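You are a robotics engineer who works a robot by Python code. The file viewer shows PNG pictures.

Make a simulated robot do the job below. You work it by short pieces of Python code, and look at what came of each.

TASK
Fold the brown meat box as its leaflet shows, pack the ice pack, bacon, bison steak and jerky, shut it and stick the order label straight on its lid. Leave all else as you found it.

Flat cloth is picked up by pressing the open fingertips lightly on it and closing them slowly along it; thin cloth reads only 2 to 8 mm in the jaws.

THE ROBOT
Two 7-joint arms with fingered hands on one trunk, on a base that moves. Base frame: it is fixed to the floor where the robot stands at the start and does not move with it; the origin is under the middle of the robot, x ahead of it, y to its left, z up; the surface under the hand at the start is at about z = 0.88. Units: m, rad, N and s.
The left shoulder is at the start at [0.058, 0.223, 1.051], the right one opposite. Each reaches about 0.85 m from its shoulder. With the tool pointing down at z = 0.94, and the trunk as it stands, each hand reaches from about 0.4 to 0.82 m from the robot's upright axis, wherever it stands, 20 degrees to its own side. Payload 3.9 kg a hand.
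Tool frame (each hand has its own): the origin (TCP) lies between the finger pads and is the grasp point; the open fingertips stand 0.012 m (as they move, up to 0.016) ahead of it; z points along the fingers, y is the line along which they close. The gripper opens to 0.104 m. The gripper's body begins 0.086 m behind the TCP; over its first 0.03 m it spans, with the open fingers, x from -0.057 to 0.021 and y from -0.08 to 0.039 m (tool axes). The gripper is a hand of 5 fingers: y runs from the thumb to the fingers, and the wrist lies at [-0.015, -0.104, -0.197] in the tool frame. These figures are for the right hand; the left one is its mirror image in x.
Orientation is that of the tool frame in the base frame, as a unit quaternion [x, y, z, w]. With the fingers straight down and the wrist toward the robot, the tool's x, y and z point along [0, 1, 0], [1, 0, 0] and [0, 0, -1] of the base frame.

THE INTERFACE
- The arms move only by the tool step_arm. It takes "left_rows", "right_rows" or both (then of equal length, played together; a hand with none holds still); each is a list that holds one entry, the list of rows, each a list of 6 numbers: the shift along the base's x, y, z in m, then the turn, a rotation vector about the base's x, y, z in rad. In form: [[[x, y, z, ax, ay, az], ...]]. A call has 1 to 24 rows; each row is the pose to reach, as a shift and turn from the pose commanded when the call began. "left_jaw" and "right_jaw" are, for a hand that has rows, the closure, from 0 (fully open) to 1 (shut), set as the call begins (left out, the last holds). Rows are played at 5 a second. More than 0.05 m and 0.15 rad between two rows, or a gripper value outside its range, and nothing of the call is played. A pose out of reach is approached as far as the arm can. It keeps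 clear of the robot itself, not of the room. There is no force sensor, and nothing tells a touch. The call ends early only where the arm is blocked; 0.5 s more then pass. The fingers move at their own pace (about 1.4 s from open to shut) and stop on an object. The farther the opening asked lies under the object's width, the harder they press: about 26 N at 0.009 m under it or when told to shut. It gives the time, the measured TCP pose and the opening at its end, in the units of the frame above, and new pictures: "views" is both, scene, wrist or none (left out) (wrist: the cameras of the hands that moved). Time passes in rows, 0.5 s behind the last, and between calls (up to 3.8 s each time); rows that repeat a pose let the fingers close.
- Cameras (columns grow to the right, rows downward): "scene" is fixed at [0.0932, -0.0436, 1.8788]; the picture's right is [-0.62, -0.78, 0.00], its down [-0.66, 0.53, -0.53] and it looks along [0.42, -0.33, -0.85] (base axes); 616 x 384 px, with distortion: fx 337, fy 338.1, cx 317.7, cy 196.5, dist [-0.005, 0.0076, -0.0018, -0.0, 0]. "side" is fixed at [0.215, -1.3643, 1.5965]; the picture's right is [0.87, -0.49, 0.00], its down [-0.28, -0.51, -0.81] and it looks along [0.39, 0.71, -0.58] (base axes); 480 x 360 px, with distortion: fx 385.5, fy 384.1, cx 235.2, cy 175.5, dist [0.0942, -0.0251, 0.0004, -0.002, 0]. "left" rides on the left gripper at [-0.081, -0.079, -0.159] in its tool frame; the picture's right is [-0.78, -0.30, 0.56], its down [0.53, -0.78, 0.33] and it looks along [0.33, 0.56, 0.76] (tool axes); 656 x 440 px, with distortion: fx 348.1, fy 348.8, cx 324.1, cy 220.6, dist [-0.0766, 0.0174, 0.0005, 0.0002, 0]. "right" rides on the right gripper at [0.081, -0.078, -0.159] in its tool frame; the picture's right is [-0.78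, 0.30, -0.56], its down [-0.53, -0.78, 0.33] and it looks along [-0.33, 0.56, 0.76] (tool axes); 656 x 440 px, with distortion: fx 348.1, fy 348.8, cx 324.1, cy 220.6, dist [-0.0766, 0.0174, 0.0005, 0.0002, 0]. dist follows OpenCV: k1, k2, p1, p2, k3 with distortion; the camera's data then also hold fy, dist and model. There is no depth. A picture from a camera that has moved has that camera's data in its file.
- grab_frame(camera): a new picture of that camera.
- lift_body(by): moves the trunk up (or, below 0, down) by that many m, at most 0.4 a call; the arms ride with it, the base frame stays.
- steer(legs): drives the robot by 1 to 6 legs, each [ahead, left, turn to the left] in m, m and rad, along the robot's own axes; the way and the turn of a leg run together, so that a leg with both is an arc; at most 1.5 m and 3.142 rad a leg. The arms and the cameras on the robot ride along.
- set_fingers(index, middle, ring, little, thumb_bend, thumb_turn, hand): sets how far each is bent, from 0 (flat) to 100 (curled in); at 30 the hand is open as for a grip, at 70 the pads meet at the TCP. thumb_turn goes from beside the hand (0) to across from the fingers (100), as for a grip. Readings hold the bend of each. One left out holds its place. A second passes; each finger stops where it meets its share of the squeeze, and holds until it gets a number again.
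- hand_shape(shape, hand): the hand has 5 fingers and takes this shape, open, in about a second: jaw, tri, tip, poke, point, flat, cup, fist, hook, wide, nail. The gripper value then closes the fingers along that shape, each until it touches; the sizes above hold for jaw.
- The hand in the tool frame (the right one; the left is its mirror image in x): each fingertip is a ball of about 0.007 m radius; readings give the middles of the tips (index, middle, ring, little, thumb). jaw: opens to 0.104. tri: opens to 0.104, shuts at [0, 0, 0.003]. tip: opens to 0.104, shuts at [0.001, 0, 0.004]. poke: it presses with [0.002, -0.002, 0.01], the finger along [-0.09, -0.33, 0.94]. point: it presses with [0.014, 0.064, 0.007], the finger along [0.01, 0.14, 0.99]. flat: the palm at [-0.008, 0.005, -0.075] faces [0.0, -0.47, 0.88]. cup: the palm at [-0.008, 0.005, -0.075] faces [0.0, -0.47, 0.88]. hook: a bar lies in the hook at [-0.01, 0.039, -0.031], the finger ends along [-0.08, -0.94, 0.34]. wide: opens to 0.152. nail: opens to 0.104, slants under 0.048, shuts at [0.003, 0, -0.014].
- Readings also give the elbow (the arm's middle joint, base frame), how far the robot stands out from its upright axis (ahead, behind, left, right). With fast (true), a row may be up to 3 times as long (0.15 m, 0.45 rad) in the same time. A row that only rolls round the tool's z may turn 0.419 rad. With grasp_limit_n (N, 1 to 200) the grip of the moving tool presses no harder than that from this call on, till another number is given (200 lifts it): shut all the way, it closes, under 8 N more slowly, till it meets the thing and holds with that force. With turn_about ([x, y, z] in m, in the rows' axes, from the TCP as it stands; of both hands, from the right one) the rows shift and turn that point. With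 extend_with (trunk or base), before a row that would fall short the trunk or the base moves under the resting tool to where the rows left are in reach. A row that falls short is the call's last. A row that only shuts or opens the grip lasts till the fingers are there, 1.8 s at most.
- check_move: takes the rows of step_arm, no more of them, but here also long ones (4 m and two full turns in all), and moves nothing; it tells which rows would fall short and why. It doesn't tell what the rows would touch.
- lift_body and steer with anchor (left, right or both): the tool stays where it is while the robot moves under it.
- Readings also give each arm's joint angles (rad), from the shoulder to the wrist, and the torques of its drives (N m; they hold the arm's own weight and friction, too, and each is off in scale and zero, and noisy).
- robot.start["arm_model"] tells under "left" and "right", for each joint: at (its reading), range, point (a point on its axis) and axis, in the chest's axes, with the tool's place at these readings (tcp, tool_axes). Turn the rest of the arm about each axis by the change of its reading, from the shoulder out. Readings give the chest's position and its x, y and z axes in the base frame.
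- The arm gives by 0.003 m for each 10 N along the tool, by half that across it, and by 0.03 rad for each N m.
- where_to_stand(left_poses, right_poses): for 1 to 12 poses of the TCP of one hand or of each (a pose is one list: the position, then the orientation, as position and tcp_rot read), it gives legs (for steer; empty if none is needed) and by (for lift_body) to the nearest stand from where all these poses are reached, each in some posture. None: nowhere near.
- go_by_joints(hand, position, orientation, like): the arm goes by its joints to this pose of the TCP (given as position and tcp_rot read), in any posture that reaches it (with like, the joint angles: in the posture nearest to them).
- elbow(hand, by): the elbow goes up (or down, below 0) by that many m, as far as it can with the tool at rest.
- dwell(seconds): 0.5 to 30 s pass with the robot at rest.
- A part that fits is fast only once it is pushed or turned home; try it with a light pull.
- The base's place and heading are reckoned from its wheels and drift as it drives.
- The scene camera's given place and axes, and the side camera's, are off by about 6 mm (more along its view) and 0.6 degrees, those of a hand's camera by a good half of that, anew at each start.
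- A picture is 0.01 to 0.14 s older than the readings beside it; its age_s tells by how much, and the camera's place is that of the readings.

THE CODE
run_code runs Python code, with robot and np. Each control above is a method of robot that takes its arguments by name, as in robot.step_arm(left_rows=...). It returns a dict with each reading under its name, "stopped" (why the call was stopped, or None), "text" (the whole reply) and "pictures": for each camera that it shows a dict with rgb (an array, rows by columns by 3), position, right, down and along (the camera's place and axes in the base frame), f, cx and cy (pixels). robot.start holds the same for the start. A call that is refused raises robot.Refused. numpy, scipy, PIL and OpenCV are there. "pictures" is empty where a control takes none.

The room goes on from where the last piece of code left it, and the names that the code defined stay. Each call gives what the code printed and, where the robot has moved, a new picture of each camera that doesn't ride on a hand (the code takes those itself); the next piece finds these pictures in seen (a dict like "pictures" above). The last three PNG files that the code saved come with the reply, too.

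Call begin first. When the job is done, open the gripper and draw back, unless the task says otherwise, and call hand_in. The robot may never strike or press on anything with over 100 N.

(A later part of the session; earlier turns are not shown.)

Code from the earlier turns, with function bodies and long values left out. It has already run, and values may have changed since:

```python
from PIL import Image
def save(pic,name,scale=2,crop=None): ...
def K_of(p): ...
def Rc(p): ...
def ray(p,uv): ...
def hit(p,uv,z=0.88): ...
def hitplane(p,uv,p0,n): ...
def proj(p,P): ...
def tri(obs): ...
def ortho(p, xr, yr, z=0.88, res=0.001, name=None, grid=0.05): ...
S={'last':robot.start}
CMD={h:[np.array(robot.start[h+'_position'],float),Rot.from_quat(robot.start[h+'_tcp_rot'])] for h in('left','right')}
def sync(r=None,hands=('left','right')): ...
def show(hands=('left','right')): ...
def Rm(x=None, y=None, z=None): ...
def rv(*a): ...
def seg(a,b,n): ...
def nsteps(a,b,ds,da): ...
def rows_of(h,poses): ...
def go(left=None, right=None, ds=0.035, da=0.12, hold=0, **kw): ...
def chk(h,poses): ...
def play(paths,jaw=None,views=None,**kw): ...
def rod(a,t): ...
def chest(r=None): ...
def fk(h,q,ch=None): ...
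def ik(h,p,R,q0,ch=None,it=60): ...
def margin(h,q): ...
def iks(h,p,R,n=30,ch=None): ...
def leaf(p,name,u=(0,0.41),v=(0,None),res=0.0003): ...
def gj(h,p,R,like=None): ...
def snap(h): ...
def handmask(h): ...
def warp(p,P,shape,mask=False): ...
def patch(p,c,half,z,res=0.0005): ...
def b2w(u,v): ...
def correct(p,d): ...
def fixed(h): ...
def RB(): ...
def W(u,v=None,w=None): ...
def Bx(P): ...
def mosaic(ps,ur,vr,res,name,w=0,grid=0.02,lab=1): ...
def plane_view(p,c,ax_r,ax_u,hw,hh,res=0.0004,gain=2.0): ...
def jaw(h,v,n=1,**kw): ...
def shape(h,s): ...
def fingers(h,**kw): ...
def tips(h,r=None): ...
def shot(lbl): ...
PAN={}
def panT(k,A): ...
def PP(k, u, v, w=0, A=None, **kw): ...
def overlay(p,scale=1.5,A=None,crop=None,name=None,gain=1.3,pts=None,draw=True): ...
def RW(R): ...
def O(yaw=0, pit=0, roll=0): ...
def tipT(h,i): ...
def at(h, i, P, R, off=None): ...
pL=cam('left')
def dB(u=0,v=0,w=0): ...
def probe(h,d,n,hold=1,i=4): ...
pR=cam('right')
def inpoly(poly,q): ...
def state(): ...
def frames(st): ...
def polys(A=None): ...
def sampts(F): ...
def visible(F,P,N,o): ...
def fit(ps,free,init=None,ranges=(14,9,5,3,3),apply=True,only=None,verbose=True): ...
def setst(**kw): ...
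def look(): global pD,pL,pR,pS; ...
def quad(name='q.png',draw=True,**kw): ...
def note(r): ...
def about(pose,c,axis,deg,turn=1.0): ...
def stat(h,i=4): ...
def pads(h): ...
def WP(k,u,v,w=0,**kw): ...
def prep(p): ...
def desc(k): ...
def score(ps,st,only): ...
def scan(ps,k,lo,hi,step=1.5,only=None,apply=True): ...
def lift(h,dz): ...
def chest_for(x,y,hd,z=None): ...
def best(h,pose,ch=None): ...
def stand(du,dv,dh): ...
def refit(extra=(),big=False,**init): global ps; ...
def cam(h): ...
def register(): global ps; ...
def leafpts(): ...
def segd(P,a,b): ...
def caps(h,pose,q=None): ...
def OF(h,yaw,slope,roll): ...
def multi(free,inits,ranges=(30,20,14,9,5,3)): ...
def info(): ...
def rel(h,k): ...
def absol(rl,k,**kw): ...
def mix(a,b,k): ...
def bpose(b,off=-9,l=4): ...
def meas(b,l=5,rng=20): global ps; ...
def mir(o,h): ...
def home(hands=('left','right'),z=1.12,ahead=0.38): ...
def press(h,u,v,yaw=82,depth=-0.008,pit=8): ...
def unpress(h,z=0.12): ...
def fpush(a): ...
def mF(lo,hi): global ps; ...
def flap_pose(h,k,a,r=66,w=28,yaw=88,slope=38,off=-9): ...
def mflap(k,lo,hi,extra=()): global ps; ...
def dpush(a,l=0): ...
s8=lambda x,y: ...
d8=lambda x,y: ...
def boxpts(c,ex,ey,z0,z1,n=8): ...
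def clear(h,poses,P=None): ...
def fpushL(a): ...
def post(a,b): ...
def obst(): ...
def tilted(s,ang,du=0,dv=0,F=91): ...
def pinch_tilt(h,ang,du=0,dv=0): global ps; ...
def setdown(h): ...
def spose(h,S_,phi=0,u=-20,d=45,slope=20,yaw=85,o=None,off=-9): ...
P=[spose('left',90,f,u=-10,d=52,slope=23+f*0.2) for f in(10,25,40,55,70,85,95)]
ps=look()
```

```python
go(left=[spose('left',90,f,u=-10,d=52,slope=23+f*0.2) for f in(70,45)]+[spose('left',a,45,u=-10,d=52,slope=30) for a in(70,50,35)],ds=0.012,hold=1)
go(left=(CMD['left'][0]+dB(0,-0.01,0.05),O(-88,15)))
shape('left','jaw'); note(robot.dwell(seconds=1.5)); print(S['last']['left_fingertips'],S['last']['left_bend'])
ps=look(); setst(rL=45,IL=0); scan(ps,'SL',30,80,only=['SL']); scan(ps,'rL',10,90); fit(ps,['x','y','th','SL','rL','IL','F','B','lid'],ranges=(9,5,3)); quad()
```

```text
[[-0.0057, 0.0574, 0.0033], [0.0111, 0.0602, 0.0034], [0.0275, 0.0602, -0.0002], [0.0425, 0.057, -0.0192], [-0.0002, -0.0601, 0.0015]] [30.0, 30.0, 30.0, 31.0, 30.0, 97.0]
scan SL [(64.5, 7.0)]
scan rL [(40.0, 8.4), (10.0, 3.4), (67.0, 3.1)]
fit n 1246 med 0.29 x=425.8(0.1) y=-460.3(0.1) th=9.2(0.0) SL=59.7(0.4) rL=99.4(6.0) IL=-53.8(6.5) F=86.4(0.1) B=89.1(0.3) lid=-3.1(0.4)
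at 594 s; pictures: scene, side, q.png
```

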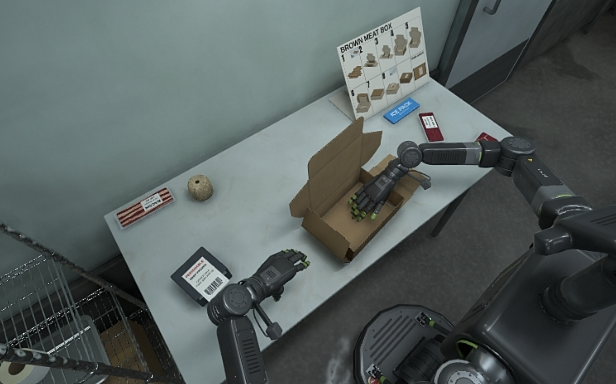

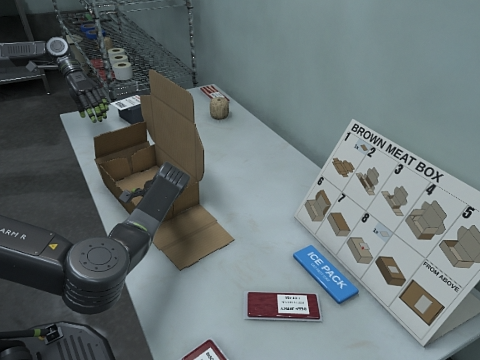

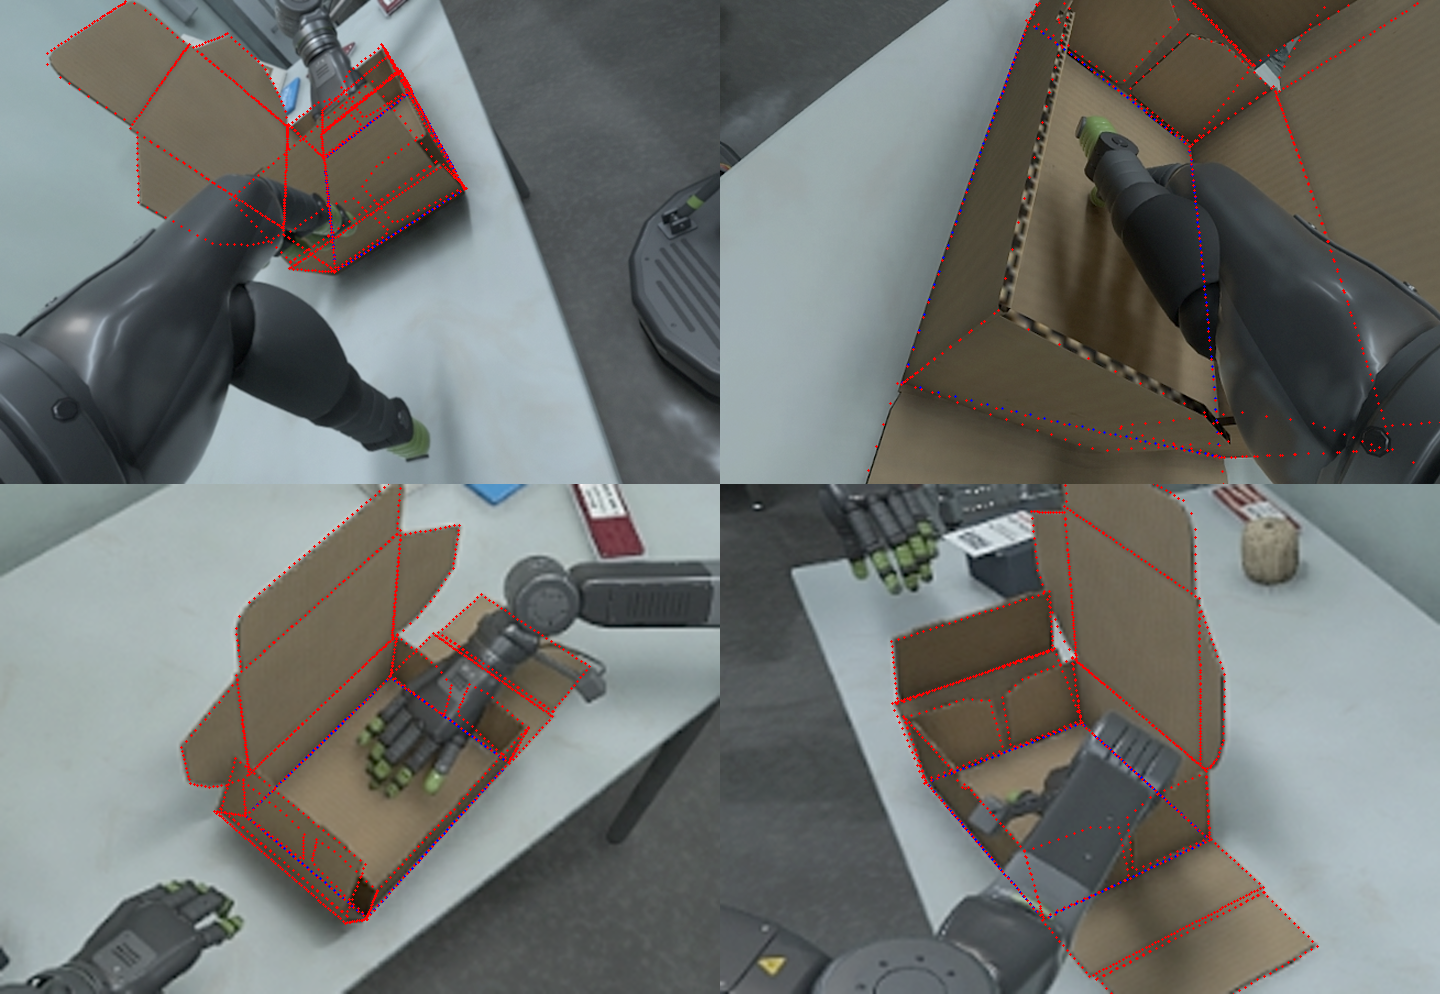

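```python
import inspect
setst(rL=45,IL=0)
print(state())
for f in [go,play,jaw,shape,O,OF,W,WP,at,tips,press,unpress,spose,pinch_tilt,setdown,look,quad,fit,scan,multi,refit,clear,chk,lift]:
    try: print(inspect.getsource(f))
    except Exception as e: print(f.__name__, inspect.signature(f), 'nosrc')
ps=look(); quad()
```

```text
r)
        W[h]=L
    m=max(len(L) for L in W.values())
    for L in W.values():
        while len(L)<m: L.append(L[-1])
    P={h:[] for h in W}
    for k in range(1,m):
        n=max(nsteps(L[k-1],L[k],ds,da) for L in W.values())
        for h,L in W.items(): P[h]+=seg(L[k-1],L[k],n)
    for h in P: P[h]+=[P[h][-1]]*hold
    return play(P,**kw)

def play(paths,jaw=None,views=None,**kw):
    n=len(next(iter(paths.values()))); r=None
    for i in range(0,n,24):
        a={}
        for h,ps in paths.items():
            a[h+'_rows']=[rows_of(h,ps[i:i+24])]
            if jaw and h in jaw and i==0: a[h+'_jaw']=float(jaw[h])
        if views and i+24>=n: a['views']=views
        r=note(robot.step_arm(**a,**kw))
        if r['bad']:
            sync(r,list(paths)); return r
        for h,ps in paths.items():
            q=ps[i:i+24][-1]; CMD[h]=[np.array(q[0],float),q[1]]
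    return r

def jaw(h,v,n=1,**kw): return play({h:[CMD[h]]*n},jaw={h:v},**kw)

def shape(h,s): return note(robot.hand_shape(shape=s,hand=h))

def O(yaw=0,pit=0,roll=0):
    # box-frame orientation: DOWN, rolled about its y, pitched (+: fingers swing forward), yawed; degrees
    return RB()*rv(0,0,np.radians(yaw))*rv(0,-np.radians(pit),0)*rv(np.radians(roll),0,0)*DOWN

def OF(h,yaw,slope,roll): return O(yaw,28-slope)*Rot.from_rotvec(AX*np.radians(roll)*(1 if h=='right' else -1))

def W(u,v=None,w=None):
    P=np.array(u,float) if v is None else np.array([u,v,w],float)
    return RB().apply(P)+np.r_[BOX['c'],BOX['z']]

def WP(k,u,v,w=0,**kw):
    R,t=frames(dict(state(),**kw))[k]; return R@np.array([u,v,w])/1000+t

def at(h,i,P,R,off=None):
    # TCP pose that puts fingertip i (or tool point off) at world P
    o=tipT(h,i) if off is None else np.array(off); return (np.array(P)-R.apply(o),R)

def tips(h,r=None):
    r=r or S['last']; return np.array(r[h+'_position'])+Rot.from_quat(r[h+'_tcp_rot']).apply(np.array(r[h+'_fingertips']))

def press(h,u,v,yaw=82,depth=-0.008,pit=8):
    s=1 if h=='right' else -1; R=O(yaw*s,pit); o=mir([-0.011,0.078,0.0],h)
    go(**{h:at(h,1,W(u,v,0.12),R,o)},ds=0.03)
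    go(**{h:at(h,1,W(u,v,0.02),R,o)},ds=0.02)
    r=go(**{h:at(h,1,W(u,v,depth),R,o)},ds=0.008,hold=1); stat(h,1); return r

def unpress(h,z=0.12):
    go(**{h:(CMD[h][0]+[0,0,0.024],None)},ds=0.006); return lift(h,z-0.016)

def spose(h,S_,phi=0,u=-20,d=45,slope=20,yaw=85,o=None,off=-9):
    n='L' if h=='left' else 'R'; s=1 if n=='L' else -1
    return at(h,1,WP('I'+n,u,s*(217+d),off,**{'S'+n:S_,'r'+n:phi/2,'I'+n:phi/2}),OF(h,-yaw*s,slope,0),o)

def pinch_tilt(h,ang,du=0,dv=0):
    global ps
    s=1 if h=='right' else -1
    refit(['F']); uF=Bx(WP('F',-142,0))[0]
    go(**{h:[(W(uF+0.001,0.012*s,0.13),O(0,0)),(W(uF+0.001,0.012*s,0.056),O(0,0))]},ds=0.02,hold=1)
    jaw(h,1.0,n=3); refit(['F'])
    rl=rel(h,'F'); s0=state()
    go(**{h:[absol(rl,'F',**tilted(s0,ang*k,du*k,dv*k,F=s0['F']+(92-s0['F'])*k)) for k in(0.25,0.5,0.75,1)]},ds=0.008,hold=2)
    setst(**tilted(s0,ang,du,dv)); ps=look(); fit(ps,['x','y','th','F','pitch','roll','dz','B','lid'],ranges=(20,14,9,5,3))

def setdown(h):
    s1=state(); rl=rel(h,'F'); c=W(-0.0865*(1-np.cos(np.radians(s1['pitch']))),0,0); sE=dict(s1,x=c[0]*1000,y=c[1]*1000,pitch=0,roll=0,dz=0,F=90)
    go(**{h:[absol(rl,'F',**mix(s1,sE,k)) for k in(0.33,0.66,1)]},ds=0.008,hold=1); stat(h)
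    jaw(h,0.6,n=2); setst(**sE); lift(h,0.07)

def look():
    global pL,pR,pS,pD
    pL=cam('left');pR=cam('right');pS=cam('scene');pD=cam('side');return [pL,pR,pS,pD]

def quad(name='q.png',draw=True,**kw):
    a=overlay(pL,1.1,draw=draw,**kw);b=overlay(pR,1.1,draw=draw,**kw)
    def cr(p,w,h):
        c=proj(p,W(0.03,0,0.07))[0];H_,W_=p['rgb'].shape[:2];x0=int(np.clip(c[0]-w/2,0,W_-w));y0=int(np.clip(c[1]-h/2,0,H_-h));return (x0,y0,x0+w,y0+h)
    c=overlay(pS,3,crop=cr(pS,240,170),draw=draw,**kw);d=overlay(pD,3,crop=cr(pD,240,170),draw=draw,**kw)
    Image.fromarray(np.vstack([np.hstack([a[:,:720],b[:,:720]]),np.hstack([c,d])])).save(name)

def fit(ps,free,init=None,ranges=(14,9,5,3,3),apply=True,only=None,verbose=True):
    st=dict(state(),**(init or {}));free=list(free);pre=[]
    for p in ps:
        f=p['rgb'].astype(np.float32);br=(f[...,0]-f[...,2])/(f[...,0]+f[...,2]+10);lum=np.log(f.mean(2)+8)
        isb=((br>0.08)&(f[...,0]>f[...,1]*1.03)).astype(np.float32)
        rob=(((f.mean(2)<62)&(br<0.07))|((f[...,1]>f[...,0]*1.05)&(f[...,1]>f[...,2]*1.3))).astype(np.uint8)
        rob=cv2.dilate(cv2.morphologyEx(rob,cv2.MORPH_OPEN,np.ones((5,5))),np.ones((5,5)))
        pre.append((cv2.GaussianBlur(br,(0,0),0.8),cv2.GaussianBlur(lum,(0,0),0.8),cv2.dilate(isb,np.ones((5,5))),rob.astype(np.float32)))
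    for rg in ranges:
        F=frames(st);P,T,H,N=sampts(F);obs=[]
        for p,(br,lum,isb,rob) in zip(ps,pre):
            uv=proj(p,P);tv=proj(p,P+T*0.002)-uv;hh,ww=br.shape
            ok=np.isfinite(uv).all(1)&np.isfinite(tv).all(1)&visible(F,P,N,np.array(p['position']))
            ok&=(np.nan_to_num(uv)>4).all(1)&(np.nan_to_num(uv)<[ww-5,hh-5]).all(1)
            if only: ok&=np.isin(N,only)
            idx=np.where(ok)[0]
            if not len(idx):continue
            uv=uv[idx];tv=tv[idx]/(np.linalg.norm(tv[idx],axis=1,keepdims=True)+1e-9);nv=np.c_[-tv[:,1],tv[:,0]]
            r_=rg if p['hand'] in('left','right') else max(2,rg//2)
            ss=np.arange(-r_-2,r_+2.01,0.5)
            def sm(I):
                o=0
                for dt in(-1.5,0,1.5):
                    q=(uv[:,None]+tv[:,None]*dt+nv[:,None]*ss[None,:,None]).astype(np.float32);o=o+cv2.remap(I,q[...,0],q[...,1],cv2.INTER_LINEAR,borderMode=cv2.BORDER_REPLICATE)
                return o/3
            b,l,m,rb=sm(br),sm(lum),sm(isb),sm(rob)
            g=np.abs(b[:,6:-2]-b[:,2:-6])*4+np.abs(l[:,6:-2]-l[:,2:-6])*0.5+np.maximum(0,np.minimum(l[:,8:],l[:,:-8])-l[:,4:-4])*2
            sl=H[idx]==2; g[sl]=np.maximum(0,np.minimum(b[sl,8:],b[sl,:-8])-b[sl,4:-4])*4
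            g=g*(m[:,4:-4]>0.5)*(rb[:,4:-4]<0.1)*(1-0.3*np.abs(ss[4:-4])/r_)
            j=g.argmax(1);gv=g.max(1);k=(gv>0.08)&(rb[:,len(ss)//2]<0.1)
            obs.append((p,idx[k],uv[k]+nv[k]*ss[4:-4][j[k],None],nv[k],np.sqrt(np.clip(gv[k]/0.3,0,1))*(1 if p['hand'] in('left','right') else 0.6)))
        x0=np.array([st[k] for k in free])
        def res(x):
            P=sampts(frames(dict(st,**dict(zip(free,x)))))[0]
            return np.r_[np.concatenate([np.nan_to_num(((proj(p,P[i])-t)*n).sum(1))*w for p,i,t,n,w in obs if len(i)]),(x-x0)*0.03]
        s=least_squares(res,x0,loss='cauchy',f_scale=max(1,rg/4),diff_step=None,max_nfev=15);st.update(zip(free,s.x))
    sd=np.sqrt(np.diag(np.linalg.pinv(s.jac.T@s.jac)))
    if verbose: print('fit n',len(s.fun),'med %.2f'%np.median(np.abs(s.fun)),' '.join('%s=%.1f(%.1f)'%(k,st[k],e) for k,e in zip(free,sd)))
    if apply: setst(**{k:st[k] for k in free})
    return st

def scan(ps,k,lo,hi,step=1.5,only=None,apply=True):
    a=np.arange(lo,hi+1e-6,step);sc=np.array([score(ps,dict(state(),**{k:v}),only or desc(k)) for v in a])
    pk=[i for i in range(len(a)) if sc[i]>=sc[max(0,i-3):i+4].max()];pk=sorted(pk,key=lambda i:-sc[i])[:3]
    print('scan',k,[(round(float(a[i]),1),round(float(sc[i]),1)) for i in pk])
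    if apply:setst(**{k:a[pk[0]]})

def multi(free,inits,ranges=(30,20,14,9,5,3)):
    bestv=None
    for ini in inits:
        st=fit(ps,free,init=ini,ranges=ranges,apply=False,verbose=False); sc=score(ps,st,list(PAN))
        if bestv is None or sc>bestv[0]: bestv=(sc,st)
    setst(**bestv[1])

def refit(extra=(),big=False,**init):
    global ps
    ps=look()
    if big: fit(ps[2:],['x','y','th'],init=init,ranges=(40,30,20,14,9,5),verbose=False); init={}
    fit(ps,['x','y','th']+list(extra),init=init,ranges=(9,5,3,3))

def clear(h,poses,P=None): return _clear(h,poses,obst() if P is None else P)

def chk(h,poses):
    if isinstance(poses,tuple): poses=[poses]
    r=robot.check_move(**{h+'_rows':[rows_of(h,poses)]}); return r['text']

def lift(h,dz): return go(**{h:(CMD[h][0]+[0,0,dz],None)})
at 594 s; pictures: q.png
```

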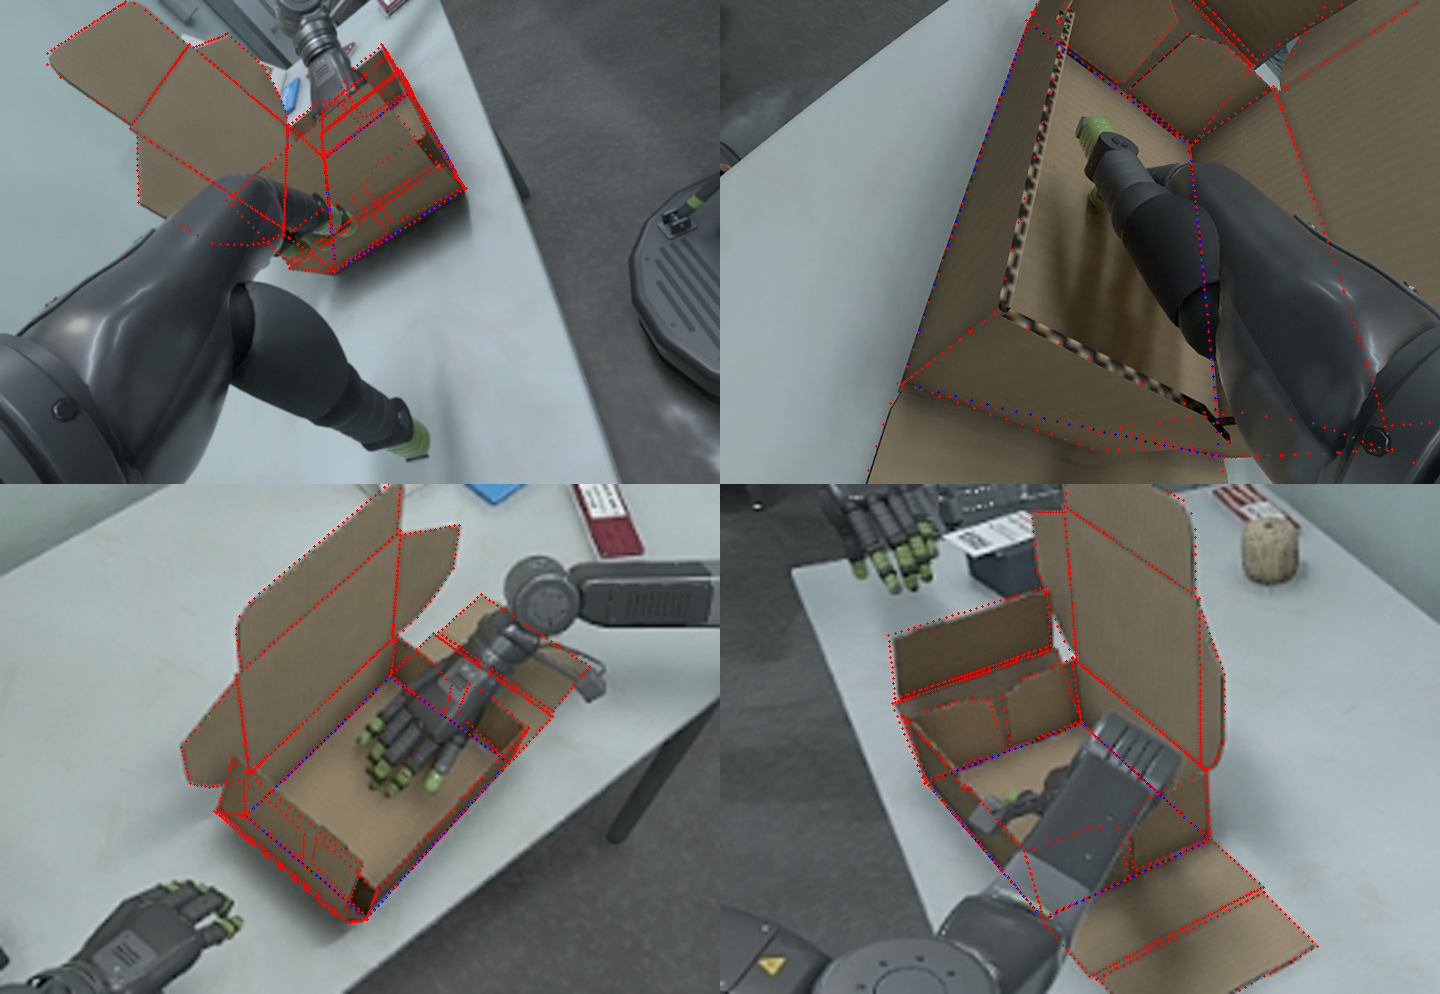

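```python
print({k:round(float(v),1) for k,v in state().items()})
for h in('left','right'):
    print(h,'tcp box',np.round(Bx(CMD[h][0])*1000),'tips',np.round([Bx(t)*1000 for t in tips(h)]).tolist())
    print(np.round(S['last'][h+'_fingertips'],3).tolist())
print([k for k in S['last'].keys()])
print(S['last']['text'][:2500])
```

```text
{'F': 86.4, 'B': 89.1, 'lid': -3.1, 'T': -0.4, 'cFL': 94.0, 'cBL': 91.8, 'SL': 59.7, 'rL': 45.0, 'IL': 0.0, 'DL': -0.5, 'cFR': 84.0, 'cBR': 91.8, 'SR': 0.0, 'rR': 0.0, 'IR': 0.0, 'DR': 17.9, 'x': 425.8, 'y': -460.3, 'th': 9.2, 'pitch': 0.0, 'roll': 0.0, 'dz': 0.0}
left tcp box [-29. 316. 135.] tips [[-32.0, 260.0, 146.0], [-15.0, 258.0, 146.0], [1.0, 260.0, 150.0], [16.0, 268.0, 167.0], [-31.0, 374.0, 117.0]]
[[-0.006, 0.057, 0.003], [0.011, 0.06, 0.003], [0.028, 0.06, -0.0], [0.042, 0.057, -0.019], [-0.0, -0.06, 0.002]]
right tcp box [-20. -79. -14.] tips [[-15.0, -4.0, 8.0], [5.0, -0.0, 6.0], [20.0, -14.0, 7.0], [43.0, -19.0, 34.0], [-52.0, -18.0, 49.0]]
[[0.008, 0.072, -0.003], [-0.011, 0.079, -0.001], [-0.028, 0.068, -0.003], [-0.052, 0.07, -0.029], [0.041, 0.056, -0.047]]
['stopped', 'text', 'clock', 'left_position', 'left_tcp_rot', 'left_opening', 'left_shape', 'left_bend', 'left_fingertips', 'left_joint angles', 'left_joint torques', 'left_elbow', 'right_position', 'right_tcp_rot', 'right_opening', 'right_shape', 'right_bend', 'right_fingertips', 'right_joint angles', 'right_joint torques', 'right_elbow', 'trunk travel left (down, up)', 'robot x, y, heading', 'stands out', 'chest position', 'chest axes', 'pictures', 'bad']
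clock: 594.3
left_position: [0.3465, -0.1523, 1.0158]
left_tcp_rot: [0.987, 0.099, 0.013, 0.129]
left_opening: 0.1036
left_shape: jaw
left_bend: [30.0, 30.0, 30.0, 31.0, 30.0, 97.0]
left_fingertips: [[-0.0057, 0.0574, 0.0033], [0.0111, 0.0602, 0.0034], [0.0275, 0.0602, -0.0002], [0.0425, 0.057, -0.0192], [-0.0002, -0.0601, 0.0015]]
left_joint angles: [1.405, 1.257, -1.37, 1.642, 2.349, -1.197, -1.227]
left_joint torques: [8.27, 1.88, 5.66, -0.2, 0.67, 0.51, -0.07]
left_elbow: [0.0395, 0.0661, 1.1799]
right_position: [0.4188, -0.538, 0.8784]
right_tcp_rot: [0.007, 0.999, 0.054, 0.006]
right_opening: 0.0422
right_shape: fingers
right_bend: [21.0, 18.0, 23.0, 9.0, 33.0, 14.0]
right_fingertips: [[0.0082, 0.072, -0.0032], [-0.0109, 0.079, -0.0008], [-0.0278, 0.0685, -0.003], [-0.0522, 0.0704, -0.0293], [0.0412, 0.0565, -0.0471]]
right_joint angles: [1.15, 0.757, -1.323, 1.58, 1.803, -0.949, -0.887]
right_joint torques: [6.1, 3.2, -0.69, -0.43, -1.8, -1.19, 0.03]
right_elbow: [0.2244, -0.885, 1.0863]
trunk travel left (down, up): [-0.312, 0.079]
robot x, y, heading: [-0.0576, -0.4682, 0.081]
stands out: [0.535, 0.363, 0.594, 0.507]
chest position: [-0.0806, -0.4698, 1.1944]
chest axes: [[0.9966, 0.078, -0.0254], [-0.078, 0.997, -0.0006], [0.0253, 0.0026, 0.9997]]
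at 594 s; pictures: none, as the robot has not moved
```

```python
def vw(h,S_,phi,d,off=-9):
    n='L' if h=='left' else 'R'; s=1 if n=='L' else -1
    r_=min(phi,90)
    P=Bx(WP('I'+n,0,s*(217+d),off,**{'S'+n:S_,'r'+n:r_,'I'+n:phi-r_}))*1000
    return np.array([P[1]*s,P[2]])
def jp(h,tip,pit,j,u=-0.012):
    # pose putting the finger tips (ball centres) at (v,w) mm, jaw j, pitch deg
    s=1 if h=='left' else -1
    R=O(-90*s,pit); o=np.array([0,0.059-0.052*j,0.004+0.004*np.sin(np.pi*j)])
    return (W(u,s*tip[0]/1000,tip[1]/1000)-R.apply(o),R)
for S_,phi in[(60,45),(75,55),(88,65),(90,75),(90,90),(90,110),(90,135),(90,150),(90,165),(90,180)]:
    print(S_,phi,vw('left',S_,phi,52).round(0))
P0=jp('left',vw('left',60,45,52,-22),20,0)
path=[P0]+[jp('left',vw('left',a,b,52),20,0) for a,b in[(60,45),(75,55),(88,65),(90,75),(90,90)]]
print(clear('left',path)); print(chk('left',path))
```

```text
60 45 [162. 132.]
75 55 [118. 132.]
88 65 [ 81. 119.]
90 75 [ 72. 109.]
90 90 [68. 94.]
90 110 [68. 76.]
90 135 [77. 55.]
90 150 [86. 44.]
90 165 [98. 37.]
90 180 [111.  33.]
ikerr 0.0001 marg 0.50 clear wrist 0.167 low 0.176
ikerr 0.0000 marg 0.52 clear fore 0.167 low 0.172
ikerr 0.0000 marg 0.57 clear fore 0.179 low 0.173
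ikerr 0.0000 marg 0.62 clear fore 0.184 low 0.160
ikerr 0.0000 marg 0.63 clear fore 0.182 low 0.149
ikerr 0.0000 marg 0.64 clear fore 0.174 low 0.134
None
every row is in reach
left fingertips at the last pose, as now bent (base frame): [[0.398, -0.394, 0.975], [0.415, -0.394, 0.975], [0.431, -0.39, 0.979], [0.444, -0.378, 0.996], [0.386, -0.283, 0.936]]
at 594 s; pictures: scene, side
```

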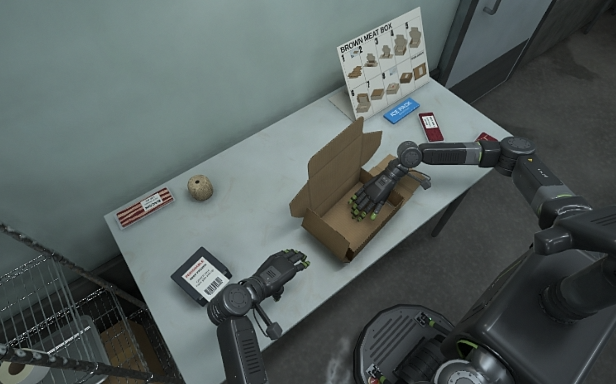

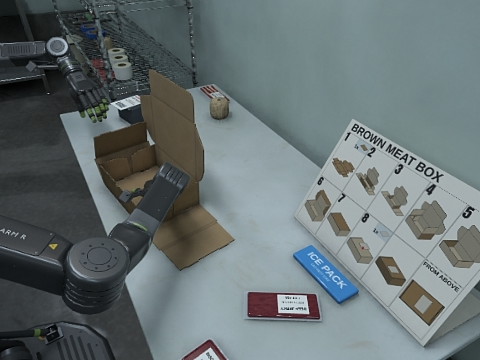

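```python
go(left=path[0],ds=0.02); 
go(left=path[1:4],ds=0.01,hold=1); stat('left',1); stat('right',1)
setst(SL=85,rL=68,IL=0); ps=look(); fit(ps,['x','y','th','SL','rL'],ranges=(14,9,5,3)); quad('q1.png')
go(left=path[4:],ds=0.008,hold=1); stat('left',1); stat('right',1)
setst(SL=90,rL=90,IL=0); ps=look(); fit(ps,['x','y','th','SL','rL'],ranges=(14,9,5,3)); quad()
```

```text
l err [ 0.6  0.2 -0.8] tip [ -0.2  81.4 118.1] tq [10.49, 1.89, 5.66, 0.27, 0.46, 0.8, -0.06]
r err [ 1.2  3.4 10.8] tip [ 4.9 -0.3  6.3] tq [6.44, 3.62, -0.73, -0.78, -1.89, -1.09, 0.04]
fit n 1143 med 0.32 x=426.3(0.1) y=-458.5(0.1) th=8.7(0.0) SL=89.0(0.3) rL=63.6(0.3)
l err [ 0.7 -0.6 -0.9] tip [-1.8 64.9 94. ] tq [10.29, 0.77, 5.2, 0.02, 0.28, 0.68, -0.15]
r err [ 1.2  3.4 10.8] tip [ 4.2 -1.9  6.3] tq [6.44, 3.3, -0.46, -0.67, -1.87, -1.11, 0.01]
fit n 1121 med 0.30 x=426.2(0.1) y=-458.8(0.1) th=8.8(0.0) SL=88.3(0.2) rL=89.7(0.2)
at 600 s; pictures: scene, side, q1.png, q.png
```

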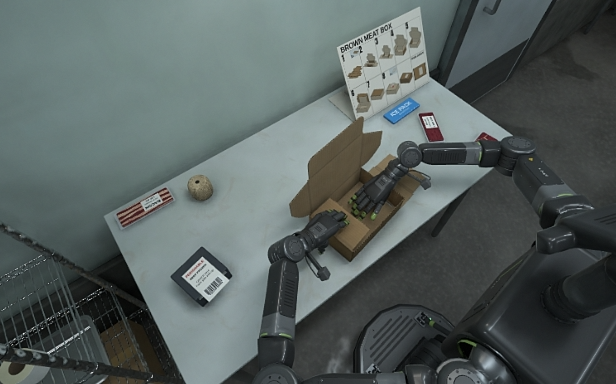

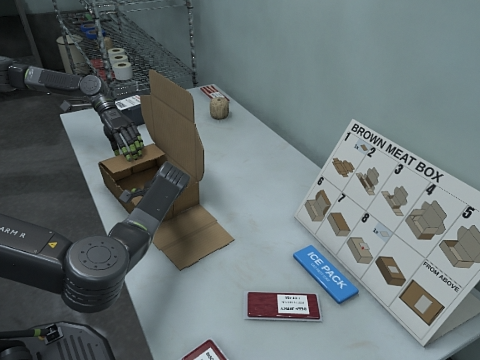

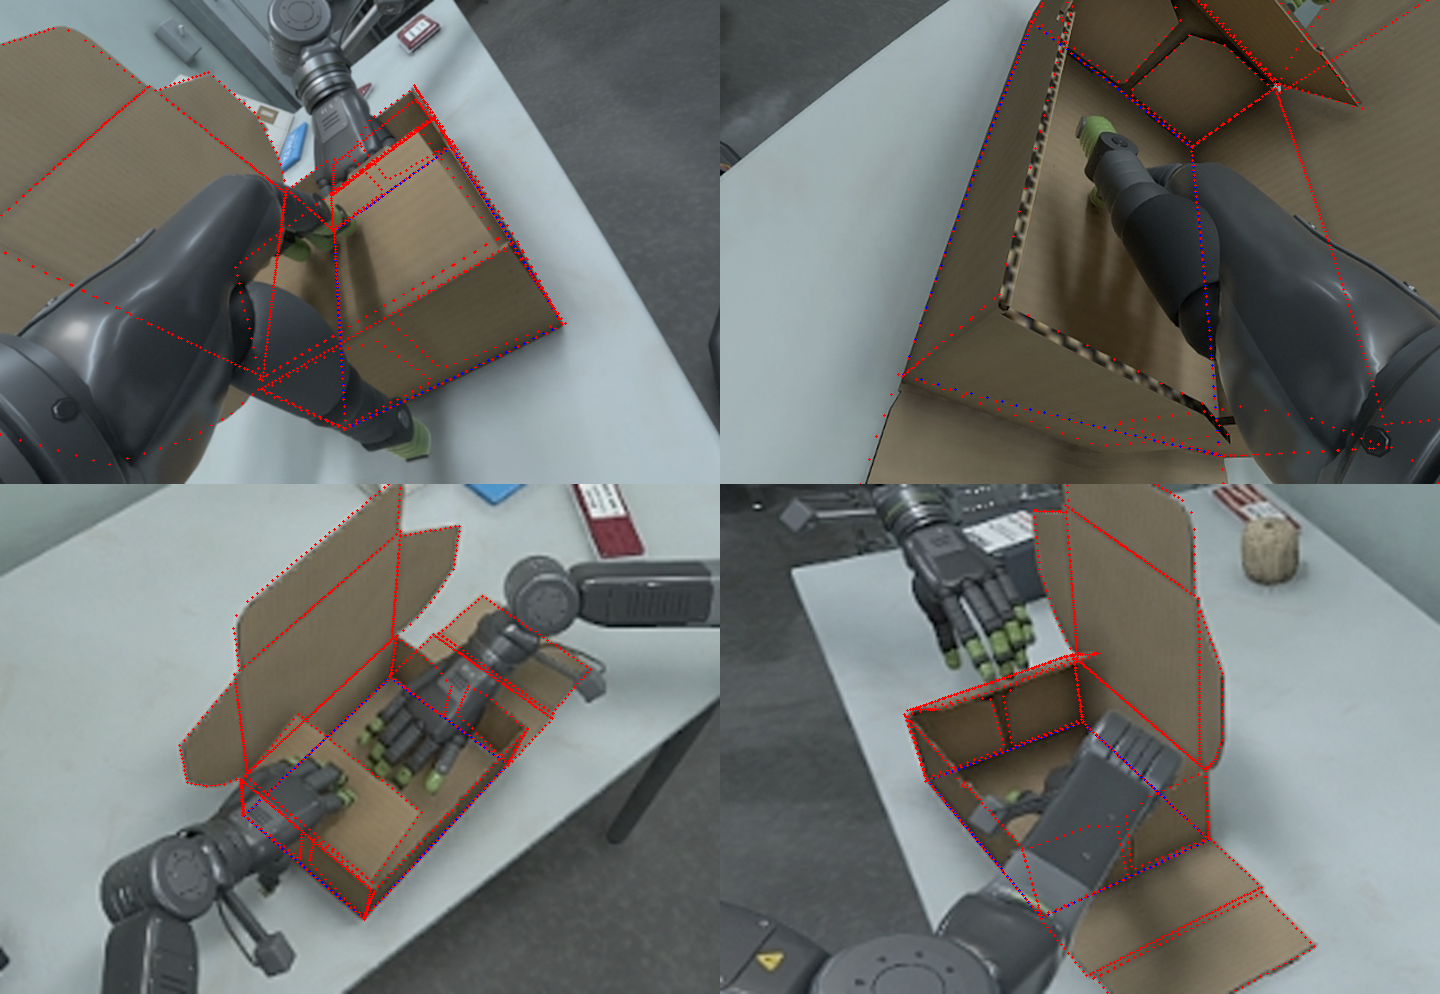

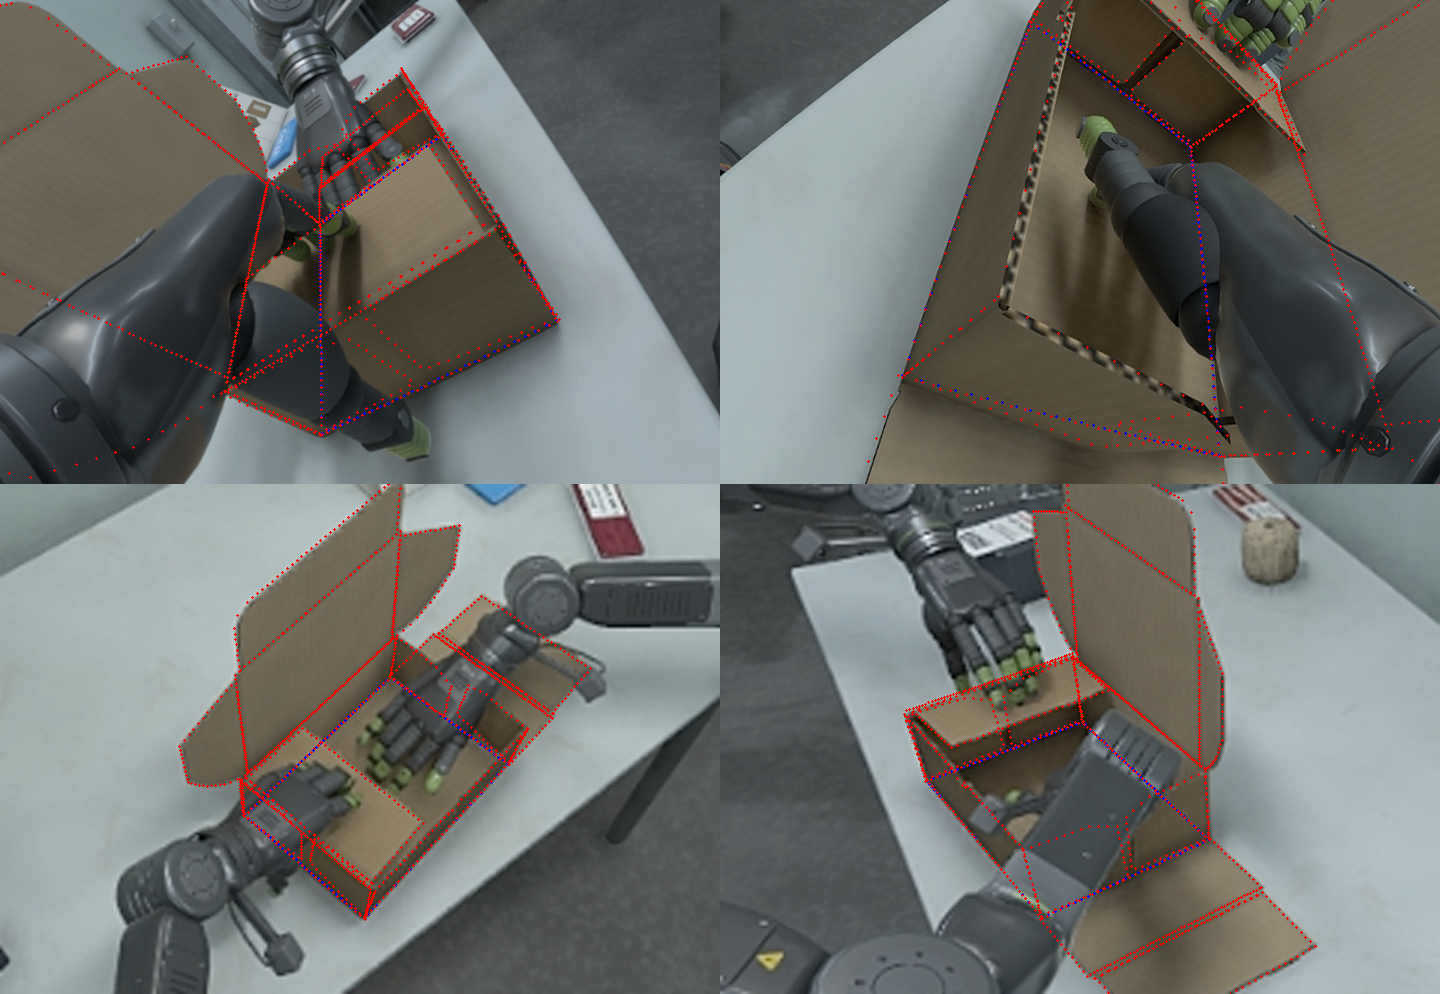

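```python
a=overlay(pR,3,crop=(280,0,580,200),draw=False); b=overlay(pL,3,crop=(230,100,530,300),draw=False)
Image.fromarray(np.hstack([a,b])).save('z.png')
print(PAN['IL'],PAN['SL'],PAN['cFL'])
fit(ps,['F','B','cFL','cBL'],ranges=(5,3,3))
```

```text
('rL', (0, 217), (0, 1), [(-84, 217), (-81, 300), (81, 300), (84, 217)]) ('base', (0, 126), (0, 1), [(-88, 126), (-88, 211), (88, 211), (88, 126)]) ('F', (0, 126), (0, 1), [(-89.5, 126), (-89.5, 204), (-94, 208), (-152, 208), (-164, 184), (-167.5, 126)])
fit n 1124 med 0.30 F=87.1(0.1) B=89.3(0.1) cFL=96.7(1.0) cBL=91.9(0.6)
at 600 s; pictures: z.png
```

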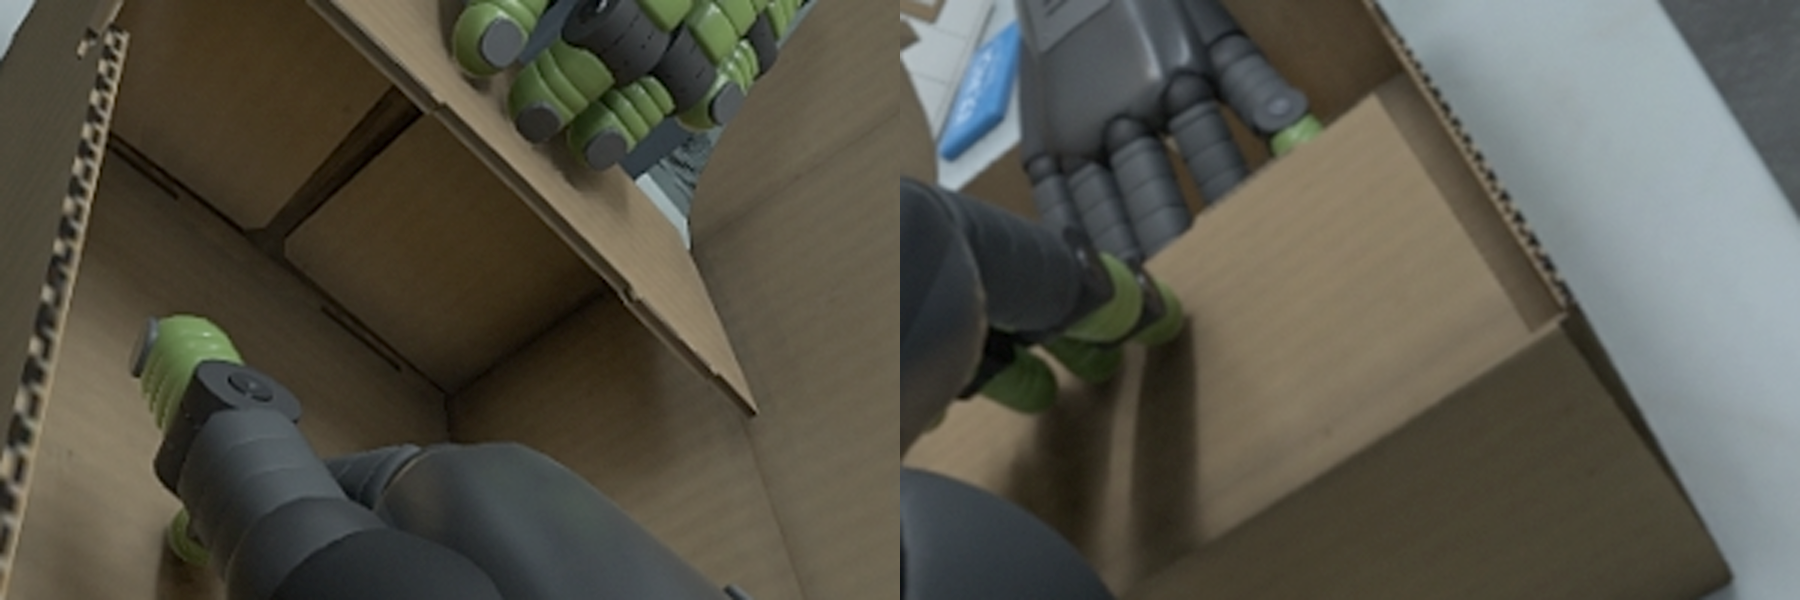

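```python
def rstep(h,tip,th,u=-0.012,n=2):
    tip=np.array(tip,float); th=np.array(th,float); D=np.linalg.norm(tip-th)/1000
    j=float(np.clip((0.119-D)/0.104,0,1)); pit=np.degrees(np.arctan2(tip[1]-th[1],th[0]-tip[0]))
    P=jp(h,tip,pit,j,u)
    r=play({h:seg(CMD[h],[P[0],P[1]],max(n,nsteps(CMD[h],[P[0],P[1]],0.012,0.06)))},jaw={h:j})
    t=Bx(tips(h))*1000
    print('j %.2f pit %.0f'%(j,pit),'mid',t[1].round(1),'thumb',t[4].round(1),'op',r[h+'_opening'],r['stopped'])
    return r
for th in[(168,53),(156,54),(146,55),(137,55)]: rstep('left',(68,94),th)
for phi,th in[(105,(136.5,52)),(120,(136,48)),(135,(135.5,45))]: rstep('left',vw('left',90,phi,52),th)
setst(SL=90,rL=90,IL=45); ps=look(); fit(ps,['x','y','th','SL','IL','F'],ranges=(14,9,5,3)); quad()
```

```text
j 0.11 pit 22 mid [-0.  69.7 94.8] thumb [-11.3 169.4  55.4] op 0.095 None
j 0.21 pit 24 mid [-0.6 69.4 95. ] thumb [-11.8 154.6  56.3] op 0.087 None
j 0.31 pit 27 mid [-0.9 70.6 97.4] thumb [-10.7 149.3  58.7] op 0.0714 None
j 0.38 pit 29 mid [-2.  71.1 96.6] thumb [-12.1 141.5  57.5] op 0.0645 None
j 0.43 pit 22 mid [ 0.8 68.8 83.9] thumb [-10.4 139.6  55.8] op 0.0614 None
j 0.49 pit 16 mid [-0.2 72.  71.2] thumb [-10.8 138.1  53.8] op 0.0535 None
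j 0.57 pit 9 mid [-0.8 78.  59.6] thumb [-10.4 134.3  52.3] op 0.0448 None
fit n 969 med 0.29 x=425.6(0.1) y=-458.1(0.1) th=8.9(0.0) SL=87.5(0.2) IL=48.0(0.5) F=87.6(0.1)
at 607 s; pictures: scene, side, q.png
```

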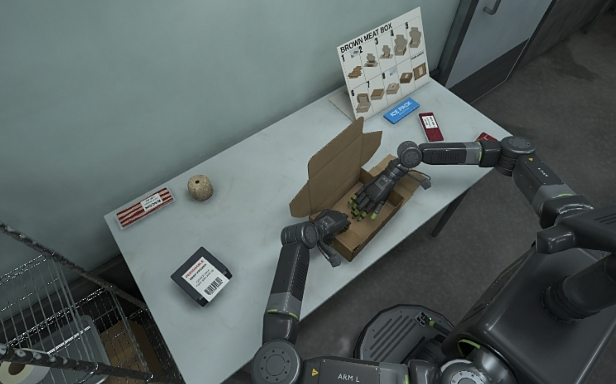

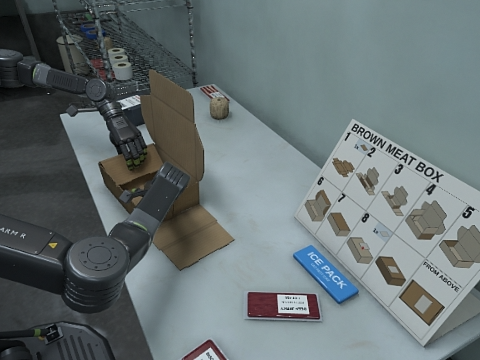

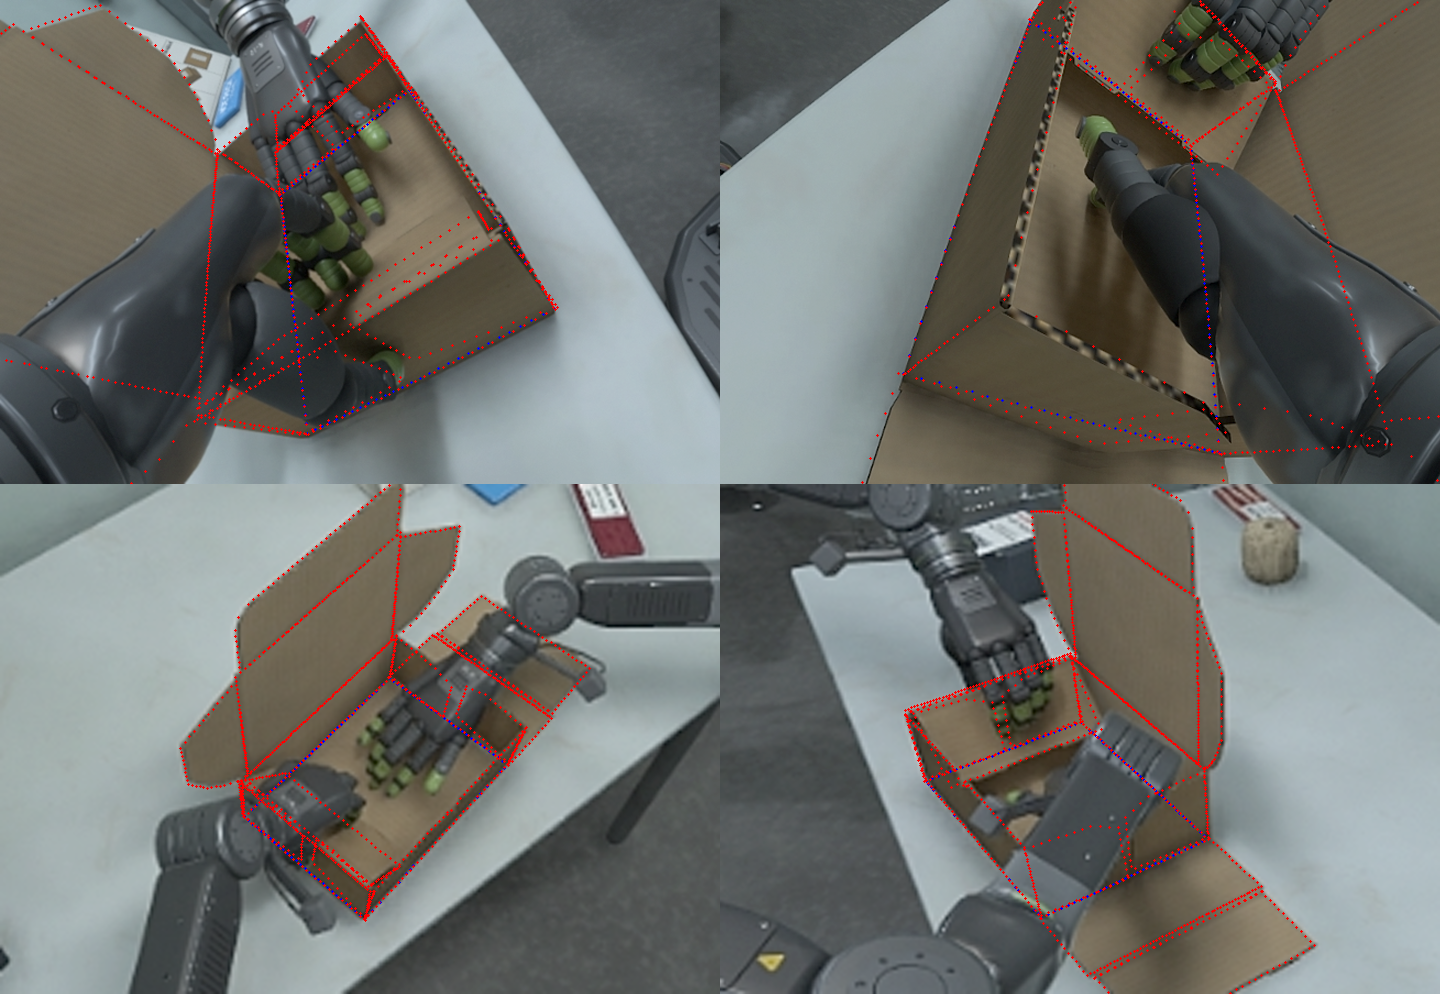

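```python
for tip,th in[((82,46),(134,39)),((88,39),(133.5,35)),((95,34),(133,31)),((102,31),(133,30))]: rstep('left',tip,th)
setst(SL=89,rL=90,IL=78); ps=look(); fit(ps,['x','y','th','SL','IL','F'],ranges=(14,9,5,3)); quad()
a=overlay(pR,3,crop=(280,0,580,200),draw=False); b=overlay(pL,3,crop=(230,160,530,360),draw=False)
Image.fromarray(np.hstack([a,b])).save('z.png'); stat('left',1)
```

```text
j 0.64 pit 8 mid [-1.  83.1 49. ] thumb [-11.3 132.6  44.8] op 0.0377 None
j 0.71 pit 5 mid [ 1.  92.1 45. ] thumb [-10.  132.8  42.6] op 0.0308 None
j 0.78 pit 5 mid [-0.  97.7 41.8] thumb [-11.2 130.3  40.5] op 0.0245 None
j 0.85 pit 2 mid [-0.1 98.1 41. ] thumb [-10.8 131.   40.4] op 0.0214 None
fit n 921 med 0.30 x=425.3(0.1) y=-457.9(0.2) th=9.0(0.0) SL=88.8(0.2) IL=64.9(1.6) F=87.8(0.1)
l err [ 1.2 -0.6  6.3] tip [ 0.2 97.9 41. ] tq [7.63, 1.58, 2.37, -0.55, -0.53, -0.43, -0.12]
at 611 s; pictures: scene, side, q.png, z.png
```

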